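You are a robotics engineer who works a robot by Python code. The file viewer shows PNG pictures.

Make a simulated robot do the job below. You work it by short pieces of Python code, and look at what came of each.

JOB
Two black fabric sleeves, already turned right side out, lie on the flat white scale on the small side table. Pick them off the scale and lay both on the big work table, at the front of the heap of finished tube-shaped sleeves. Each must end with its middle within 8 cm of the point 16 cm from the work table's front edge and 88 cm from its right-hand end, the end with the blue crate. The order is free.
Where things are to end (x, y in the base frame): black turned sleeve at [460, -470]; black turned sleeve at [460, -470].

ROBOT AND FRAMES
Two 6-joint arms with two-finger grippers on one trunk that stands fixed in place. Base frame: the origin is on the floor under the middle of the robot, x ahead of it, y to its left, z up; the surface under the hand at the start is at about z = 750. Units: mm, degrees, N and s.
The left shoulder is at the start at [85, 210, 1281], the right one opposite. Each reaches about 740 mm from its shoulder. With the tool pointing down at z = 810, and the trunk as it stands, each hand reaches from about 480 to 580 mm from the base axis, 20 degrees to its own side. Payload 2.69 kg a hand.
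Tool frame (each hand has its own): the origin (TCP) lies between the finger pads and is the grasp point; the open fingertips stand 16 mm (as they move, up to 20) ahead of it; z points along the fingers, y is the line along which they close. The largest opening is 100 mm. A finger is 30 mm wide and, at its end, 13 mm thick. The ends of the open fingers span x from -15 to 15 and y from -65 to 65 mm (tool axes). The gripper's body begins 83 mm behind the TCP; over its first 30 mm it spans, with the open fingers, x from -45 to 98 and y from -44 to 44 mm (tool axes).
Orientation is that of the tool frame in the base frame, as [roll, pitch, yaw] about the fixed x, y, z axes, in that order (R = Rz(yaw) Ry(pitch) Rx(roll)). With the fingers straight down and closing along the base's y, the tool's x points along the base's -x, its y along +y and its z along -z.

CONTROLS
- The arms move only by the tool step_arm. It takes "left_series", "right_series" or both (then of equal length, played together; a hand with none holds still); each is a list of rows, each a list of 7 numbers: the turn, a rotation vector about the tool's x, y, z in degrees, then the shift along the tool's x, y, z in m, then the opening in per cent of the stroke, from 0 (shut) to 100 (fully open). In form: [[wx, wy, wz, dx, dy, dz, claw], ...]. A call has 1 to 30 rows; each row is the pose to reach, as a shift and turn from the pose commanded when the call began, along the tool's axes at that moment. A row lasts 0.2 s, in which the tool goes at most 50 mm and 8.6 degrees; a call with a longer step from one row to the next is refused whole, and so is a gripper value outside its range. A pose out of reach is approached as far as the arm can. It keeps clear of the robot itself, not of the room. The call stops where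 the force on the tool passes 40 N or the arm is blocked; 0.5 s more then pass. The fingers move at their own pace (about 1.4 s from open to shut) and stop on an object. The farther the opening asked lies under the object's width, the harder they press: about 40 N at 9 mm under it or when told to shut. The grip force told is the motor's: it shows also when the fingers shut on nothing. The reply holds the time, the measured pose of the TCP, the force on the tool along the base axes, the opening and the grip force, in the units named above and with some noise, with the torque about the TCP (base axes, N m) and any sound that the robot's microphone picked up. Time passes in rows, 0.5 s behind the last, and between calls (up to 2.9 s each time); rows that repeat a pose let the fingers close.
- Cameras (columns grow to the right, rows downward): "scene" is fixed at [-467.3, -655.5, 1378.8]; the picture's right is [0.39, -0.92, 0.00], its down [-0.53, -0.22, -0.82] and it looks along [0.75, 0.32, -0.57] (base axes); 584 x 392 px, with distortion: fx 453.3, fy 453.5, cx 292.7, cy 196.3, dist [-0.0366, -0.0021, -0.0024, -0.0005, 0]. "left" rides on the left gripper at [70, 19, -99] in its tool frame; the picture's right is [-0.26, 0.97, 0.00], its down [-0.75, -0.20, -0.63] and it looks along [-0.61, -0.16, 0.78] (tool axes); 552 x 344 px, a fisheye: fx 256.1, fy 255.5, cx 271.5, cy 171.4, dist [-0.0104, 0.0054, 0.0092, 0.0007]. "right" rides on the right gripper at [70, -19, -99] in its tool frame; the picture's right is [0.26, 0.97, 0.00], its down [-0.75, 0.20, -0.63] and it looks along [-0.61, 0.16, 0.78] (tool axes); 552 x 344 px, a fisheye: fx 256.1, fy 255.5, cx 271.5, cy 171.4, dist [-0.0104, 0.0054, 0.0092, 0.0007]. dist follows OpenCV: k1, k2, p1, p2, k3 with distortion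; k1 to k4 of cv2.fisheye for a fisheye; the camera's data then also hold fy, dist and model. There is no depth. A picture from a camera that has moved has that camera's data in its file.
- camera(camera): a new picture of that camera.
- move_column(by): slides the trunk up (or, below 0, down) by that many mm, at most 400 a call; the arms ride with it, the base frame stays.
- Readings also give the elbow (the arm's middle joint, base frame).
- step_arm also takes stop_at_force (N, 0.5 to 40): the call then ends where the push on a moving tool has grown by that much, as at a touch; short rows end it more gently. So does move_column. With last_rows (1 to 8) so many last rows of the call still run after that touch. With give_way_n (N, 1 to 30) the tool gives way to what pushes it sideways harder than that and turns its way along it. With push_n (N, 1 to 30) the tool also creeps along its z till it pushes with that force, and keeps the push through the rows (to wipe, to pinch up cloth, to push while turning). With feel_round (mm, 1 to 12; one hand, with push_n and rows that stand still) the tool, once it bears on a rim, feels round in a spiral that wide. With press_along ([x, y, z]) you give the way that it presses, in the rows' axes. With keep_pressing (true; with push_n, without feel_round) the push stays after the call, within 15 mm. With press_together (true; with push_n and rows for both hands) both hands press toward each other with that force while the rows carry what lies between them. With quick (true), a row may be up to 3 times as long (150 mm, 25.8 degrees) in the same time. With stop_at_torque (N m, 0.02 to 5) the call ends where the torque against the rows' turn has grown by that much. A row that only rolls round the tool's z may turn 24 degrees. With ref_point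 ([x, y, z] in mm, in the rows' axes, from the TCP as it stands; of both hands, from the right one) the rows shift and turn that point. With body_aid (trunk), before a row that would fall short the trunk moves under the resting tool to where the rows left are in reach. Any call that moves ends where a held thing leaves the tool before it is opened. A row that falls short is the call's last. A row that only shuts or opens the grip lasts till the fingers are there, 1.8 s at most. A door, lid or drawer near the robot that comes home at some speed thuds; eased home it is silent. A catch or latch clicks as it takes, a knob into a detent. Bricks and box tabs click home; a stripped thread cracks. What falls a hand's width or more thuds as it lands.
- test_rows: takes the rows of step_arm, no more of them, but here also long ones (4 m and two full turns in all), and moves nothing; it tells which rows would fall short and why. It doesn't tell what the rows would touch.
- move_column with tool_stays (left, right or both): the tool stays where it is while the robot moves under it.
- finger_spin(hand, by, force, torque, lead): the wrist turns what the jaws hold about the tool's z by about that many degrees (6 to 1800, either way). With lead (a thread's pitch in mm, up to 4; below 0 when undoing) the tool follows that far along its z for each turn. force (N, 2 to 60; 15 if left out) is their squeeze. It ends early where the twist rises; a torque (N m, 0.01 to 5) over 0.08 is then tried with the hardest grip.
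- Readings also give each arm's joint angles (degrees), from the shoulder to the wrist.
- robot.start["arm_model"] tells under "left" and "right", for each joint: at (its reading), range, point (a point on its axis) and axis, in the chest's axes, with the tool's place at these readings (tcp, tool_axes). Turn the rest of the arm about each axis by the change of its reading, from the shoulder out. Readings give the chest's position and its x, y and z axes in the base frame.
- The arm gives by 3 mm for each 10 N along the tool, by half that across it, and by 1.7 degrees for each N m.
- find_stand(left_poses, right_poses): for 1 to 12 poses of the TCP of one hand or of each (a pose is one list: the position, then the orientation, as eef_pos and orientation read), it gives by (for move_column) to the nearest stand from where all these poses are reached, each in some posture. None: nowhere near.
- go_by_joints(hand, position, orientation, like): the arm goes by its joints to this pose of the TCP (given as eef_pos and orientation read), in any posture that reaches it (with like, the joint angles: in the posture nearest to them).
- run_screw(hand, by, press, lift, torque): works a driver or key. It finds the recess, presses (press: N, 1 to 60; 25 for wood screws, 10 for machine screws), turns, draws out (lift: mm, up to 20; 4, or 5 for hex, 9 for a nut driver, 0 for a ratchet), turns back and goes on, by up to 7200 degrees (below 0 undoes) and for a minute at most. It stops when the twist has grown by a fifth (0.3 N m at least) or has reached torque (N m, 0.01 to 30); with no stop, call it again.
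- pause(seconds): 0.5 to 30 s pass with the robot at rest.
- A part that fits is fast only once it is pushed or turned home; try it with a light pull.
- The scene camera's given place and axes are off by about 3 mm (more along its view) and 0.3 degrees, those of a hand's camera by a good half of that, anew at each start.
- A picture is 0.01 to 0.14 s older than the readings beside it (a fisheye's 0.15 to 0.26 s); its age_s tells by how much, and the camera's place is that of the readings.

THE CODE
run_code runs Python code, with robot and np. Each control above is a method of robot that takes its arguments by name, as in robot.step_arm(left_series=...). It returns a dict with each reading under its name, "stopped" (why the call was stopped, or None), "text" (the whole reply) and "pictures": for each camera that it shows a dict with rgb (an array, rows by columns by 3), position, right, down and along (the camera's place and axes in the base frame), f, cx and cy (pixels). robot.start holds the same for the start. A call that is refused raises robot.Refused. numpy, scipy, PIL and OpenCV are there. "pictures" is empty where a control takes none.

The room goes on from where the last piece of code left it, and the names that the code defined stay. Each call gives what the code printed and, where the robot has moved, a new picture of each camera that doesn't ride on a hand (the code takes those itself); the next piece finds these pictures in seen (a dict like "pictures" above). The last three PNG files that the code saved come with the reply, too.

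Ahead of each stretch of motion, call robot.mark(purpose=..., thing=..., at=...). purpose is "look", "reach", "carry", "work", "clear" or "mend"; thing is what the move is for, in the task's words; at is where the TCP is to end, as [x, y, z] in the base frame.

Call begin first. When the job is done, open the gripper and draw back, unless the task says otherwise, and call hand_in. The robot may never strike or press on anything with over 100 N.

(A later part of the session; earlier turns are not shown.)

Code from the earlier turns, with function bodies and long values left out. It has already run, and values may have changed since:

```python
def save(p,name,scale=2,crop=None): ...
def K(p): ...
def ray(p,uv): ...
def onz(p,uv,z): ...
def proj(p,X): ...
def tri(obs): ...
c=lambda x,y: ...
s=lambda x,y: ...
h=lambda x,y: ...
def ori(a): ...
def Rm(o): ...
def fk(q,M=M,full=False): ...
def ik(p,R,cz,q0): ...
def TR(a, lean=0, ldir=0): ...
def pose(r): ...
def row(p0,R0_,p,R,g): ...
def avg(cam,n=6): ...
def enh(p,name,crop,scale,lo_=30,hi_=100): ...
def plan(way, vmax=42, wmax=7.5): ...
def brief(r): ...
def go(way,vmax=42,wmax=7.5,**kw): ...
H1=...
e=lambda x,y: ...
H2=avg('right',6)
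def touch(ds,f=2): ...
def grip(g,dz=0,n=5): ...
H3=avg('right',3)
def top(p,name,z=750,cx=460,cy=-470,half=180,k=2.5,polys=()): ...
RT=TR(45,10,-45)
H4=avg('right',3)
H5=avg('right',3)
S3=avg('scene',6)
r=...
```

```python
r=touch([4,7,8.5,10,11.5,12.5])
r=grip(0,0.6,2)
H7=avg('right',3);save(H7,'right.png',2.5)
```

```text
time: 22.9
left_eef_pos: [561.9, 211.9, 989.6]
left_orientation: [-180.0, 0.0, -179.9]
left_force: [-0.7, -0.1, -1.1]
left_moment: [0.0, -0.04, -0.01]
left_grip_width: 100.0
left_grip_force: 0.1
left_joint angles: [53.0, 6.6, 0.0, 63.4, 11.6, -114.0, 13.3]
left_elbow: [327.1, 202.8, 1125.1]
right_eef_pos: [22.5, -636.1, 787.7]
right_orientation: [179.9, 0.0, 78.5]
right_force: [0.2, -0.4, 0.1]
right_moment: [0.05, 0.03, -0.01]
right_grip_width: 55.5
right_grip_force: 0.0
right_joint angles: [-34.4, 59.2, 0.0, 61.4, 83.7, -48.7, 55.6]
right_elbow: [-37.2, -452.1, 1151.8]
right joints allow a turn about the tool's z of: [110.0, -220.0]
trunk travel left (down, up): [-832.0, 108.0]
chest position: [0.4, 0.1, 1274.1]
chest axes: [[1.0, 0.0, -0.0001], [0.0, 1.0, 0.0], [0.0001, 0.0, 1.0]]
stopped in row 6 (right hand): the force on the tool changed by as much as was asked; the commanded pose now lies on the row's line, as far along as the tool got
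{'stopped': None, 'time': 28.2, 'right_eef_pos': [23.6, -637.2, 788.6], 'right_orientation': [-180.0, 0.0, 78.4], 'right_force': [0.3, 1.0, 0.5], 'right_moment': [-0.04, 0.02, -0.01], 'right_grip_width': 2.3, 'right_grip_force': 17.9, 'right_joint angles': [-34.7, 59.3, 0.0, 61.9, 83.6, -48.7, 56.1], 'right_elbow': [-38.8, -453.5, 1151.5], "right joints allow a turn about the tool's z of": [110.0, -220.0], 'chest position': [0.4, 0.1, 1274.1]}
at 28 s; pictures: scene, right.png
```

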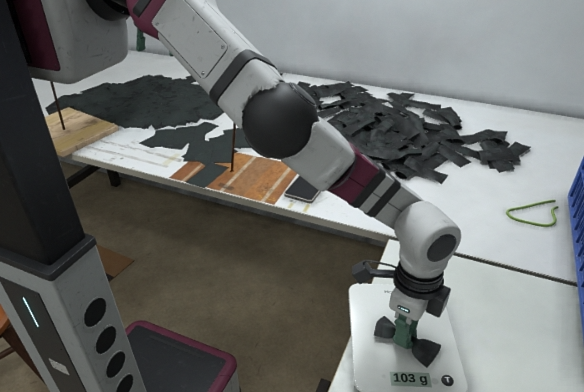

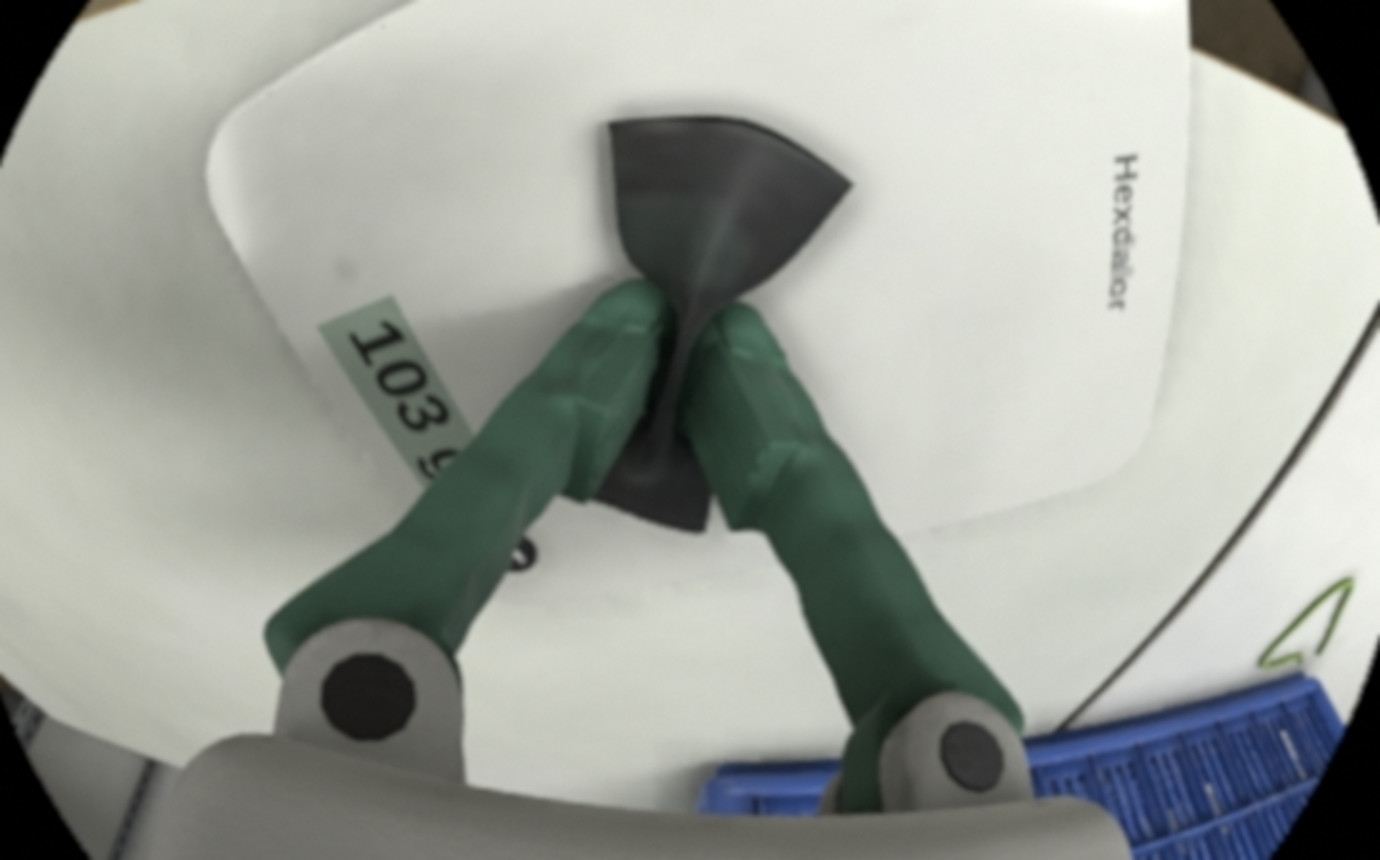

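```python
print([onz(H5,s(*q),755) for q in [(594,200),(827,233),(703,507),(554,483)]])
robot.mark(purpose='carry',thing='second black sleeve',at=[429,-486,774])
RT=TR(45,8,-45)
r=go([([42,-628,842],TR(-10),0),([230,-558,862],TR(16,4,-45),0),([410,-490,830],TR(43,8,-45),0),([429,-486,775],RT,0)])
H8=avg('right',3);save(H8,'right.png',2.5)
```

```text
[array([ 431.4, -430.6,  755. ]), array([ 458.1, -395.6,  755. ]), array([ 526.8, -460. ,  755. ]), array([ 497.8, -492.3,  755. ])]
15 rows
{'stopped': None, 'time': 32.3, 'right_eef_pos': [430.6, -484.8, 775.4], 'right_orientation': [180.0, 8.0, 135.0], 'right_force': [-0.7, -0.6, 0.4], 'right_moment': [-0.01, 0.03, -0.01], 'right_grip_width': 2.3, 'right_grip_force': 18.0, 'right_joint angles': [22.0, 29.7, 0.0, 49.8, 25.2, -69.2, 33.2], 'right_elbow': [206.3, -343.6, 1055.4], "right joints allow a turn about the tool's z of": [140.0, -200.0], 'chest position': [0.5, -0.1, 1274.1]}
at 32 s; pictures: scene, right.png
```

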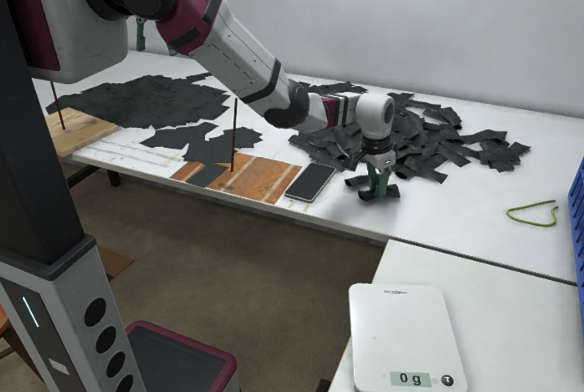

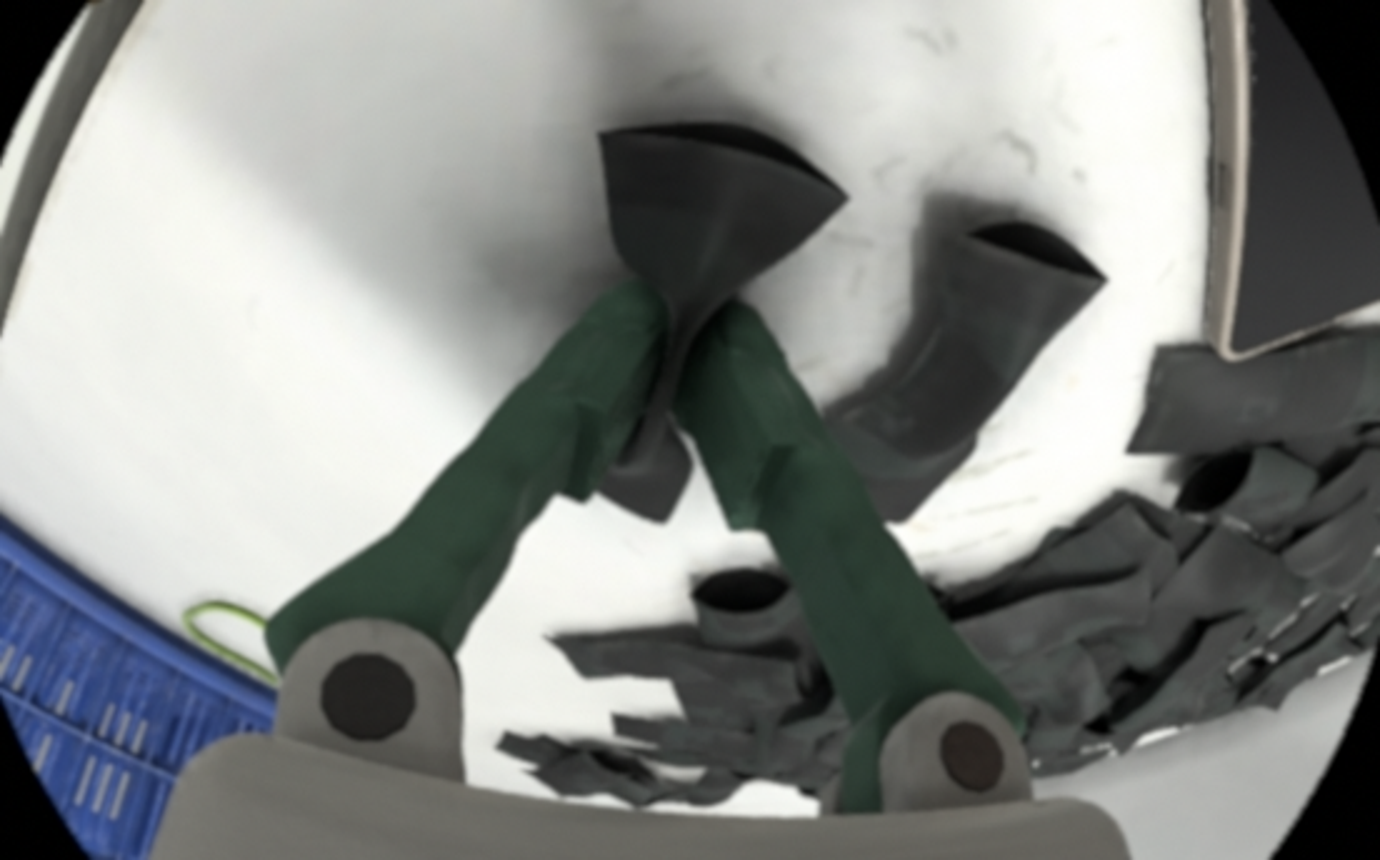

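```python
robot.mark(purpose='clear',thing='second black sleeve',at=[385,-465,900])
r=grip(54,0,1)
r=go([([422,-480,825],RT,54),([385,-465,900],RT,80)],vmax=32)
H9=avg('right',4);save(H9,'right.png',2.5)
S9=avg('scene',4);save(S9,'scene.png',2.5);top(H9,'t1.png',z=755)
```

```text
{'stopped': None, 'time': 33.8, 'right_eef_pos': [430.9, -484.9, 775.5], 'right_orientation': [180.0, 8.0, 135.0], 'right_force': [0.2, -0.3, -1.3], 'right_mean force': [0.08, 0.06, 0.1], 'right_moment': [0.0, -0.02, 0.0], 'right_grip_width': 53.5, 'right_grip_force': 0.1, 'right_joint angles': [22.1, 29.8, 0.0, 49.6, 25.2, -69.2, 33.2], 'right_elbow': [206.3, -343.6, 1055.4], "right joints allow a turn about the tool's z of": [140.0, -200.0], 'chest position': [0.6, 0.0, 1274.1]}
6 rows
{'stopped': None, 'time': 35.4, 'right_eef_pos': [383.3, -464.3, 900.3], 'right_orientation': [-179.9, 8.1, 135.0], 'right_force': [0.4, 0.2, -0.5], 'right_moment': [0.0, -0.01, 0.01], 'right_grip_width': 79.5, 'right_grip_force': 0.0, 'right_joint angles': [5.2, 42.2, 0.0, 100.7, 36.7, -98.1, 52.8], 'right_elbow': [121.5, -405.6, 1065.4], "right joints allow a turn about the tool's z of": [120.0, -220.0], 'chest position': [0.4, 0.0, 1274.1]}
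at 35 s; pictures: scene, right.png, scene.png, t1.png
```

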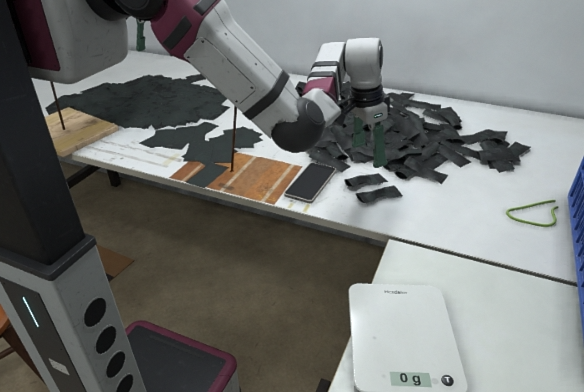

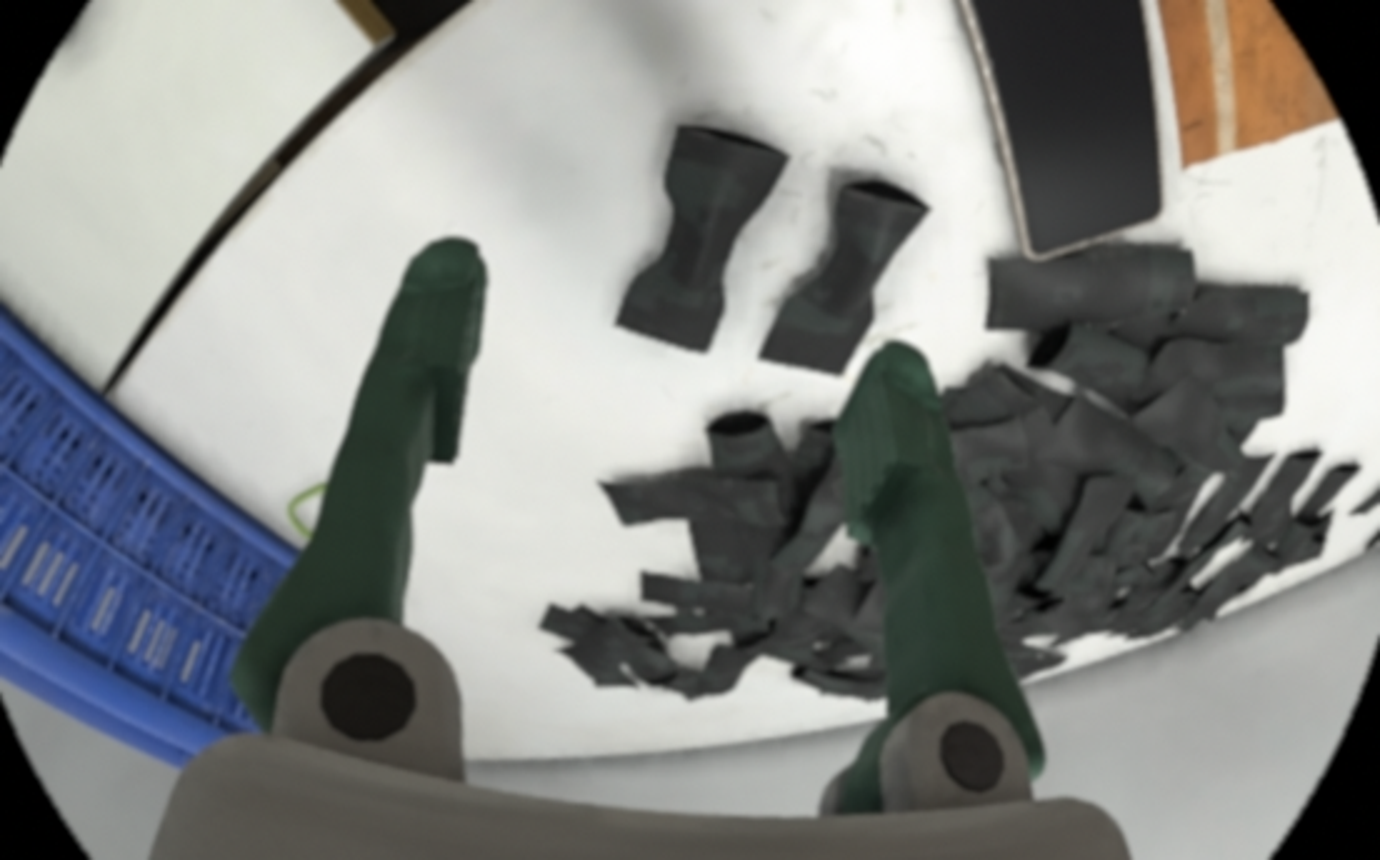

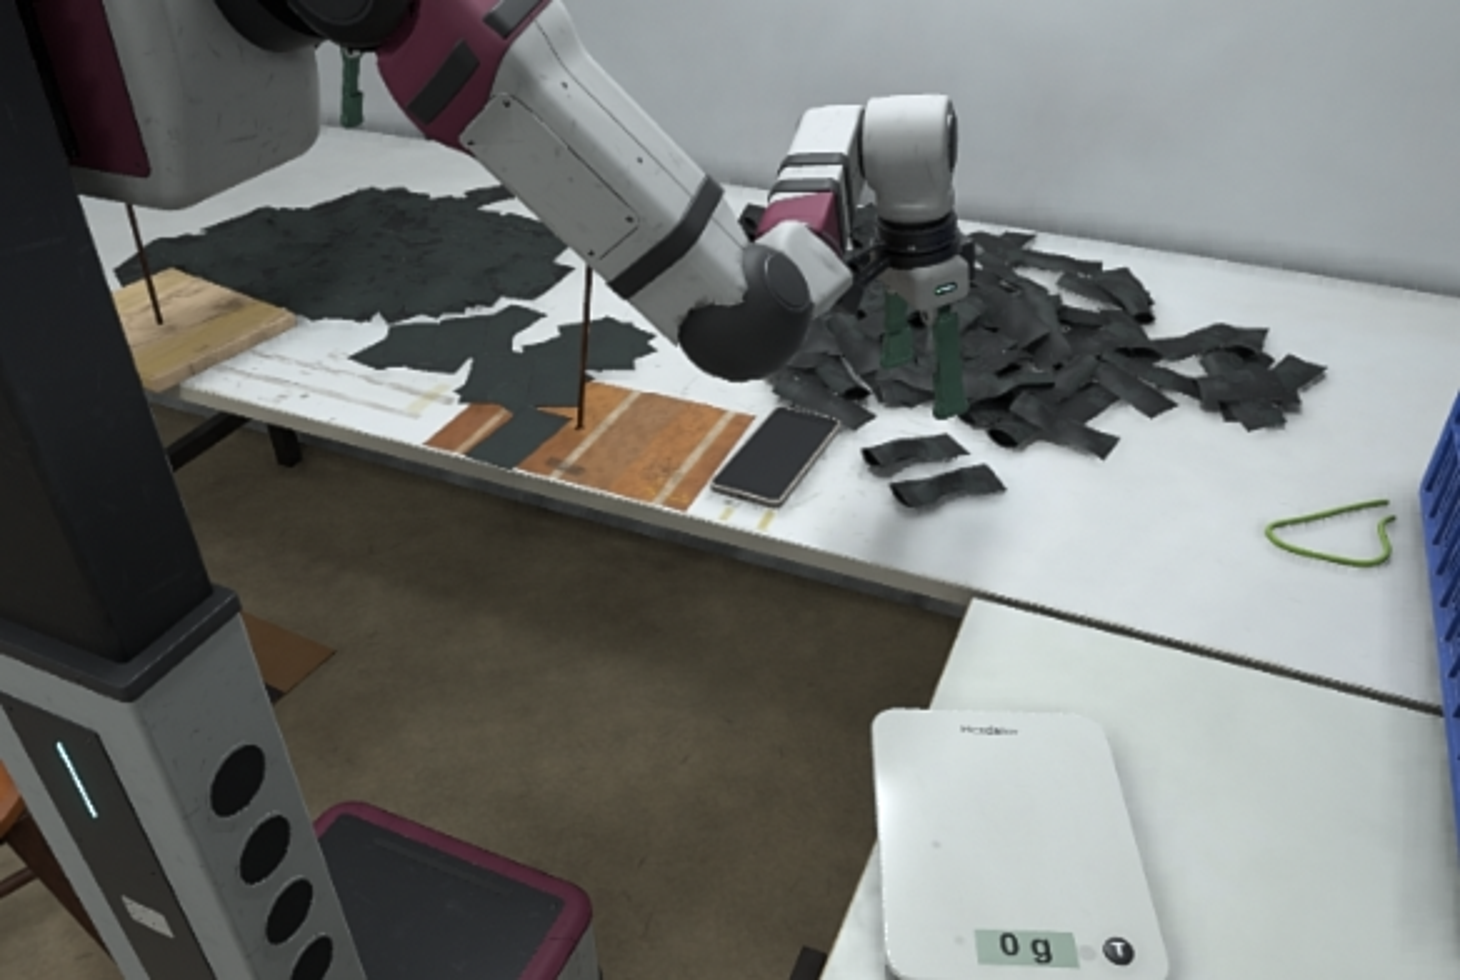

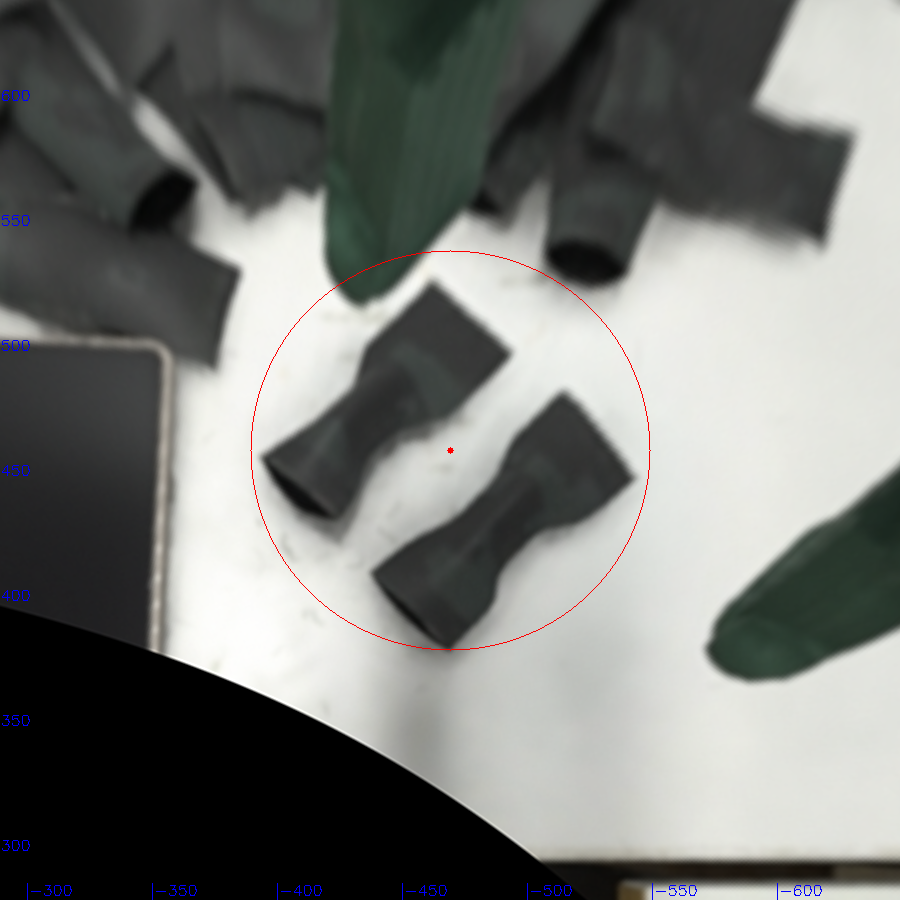

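Request:
hand_in()

```text
Handed in.
```

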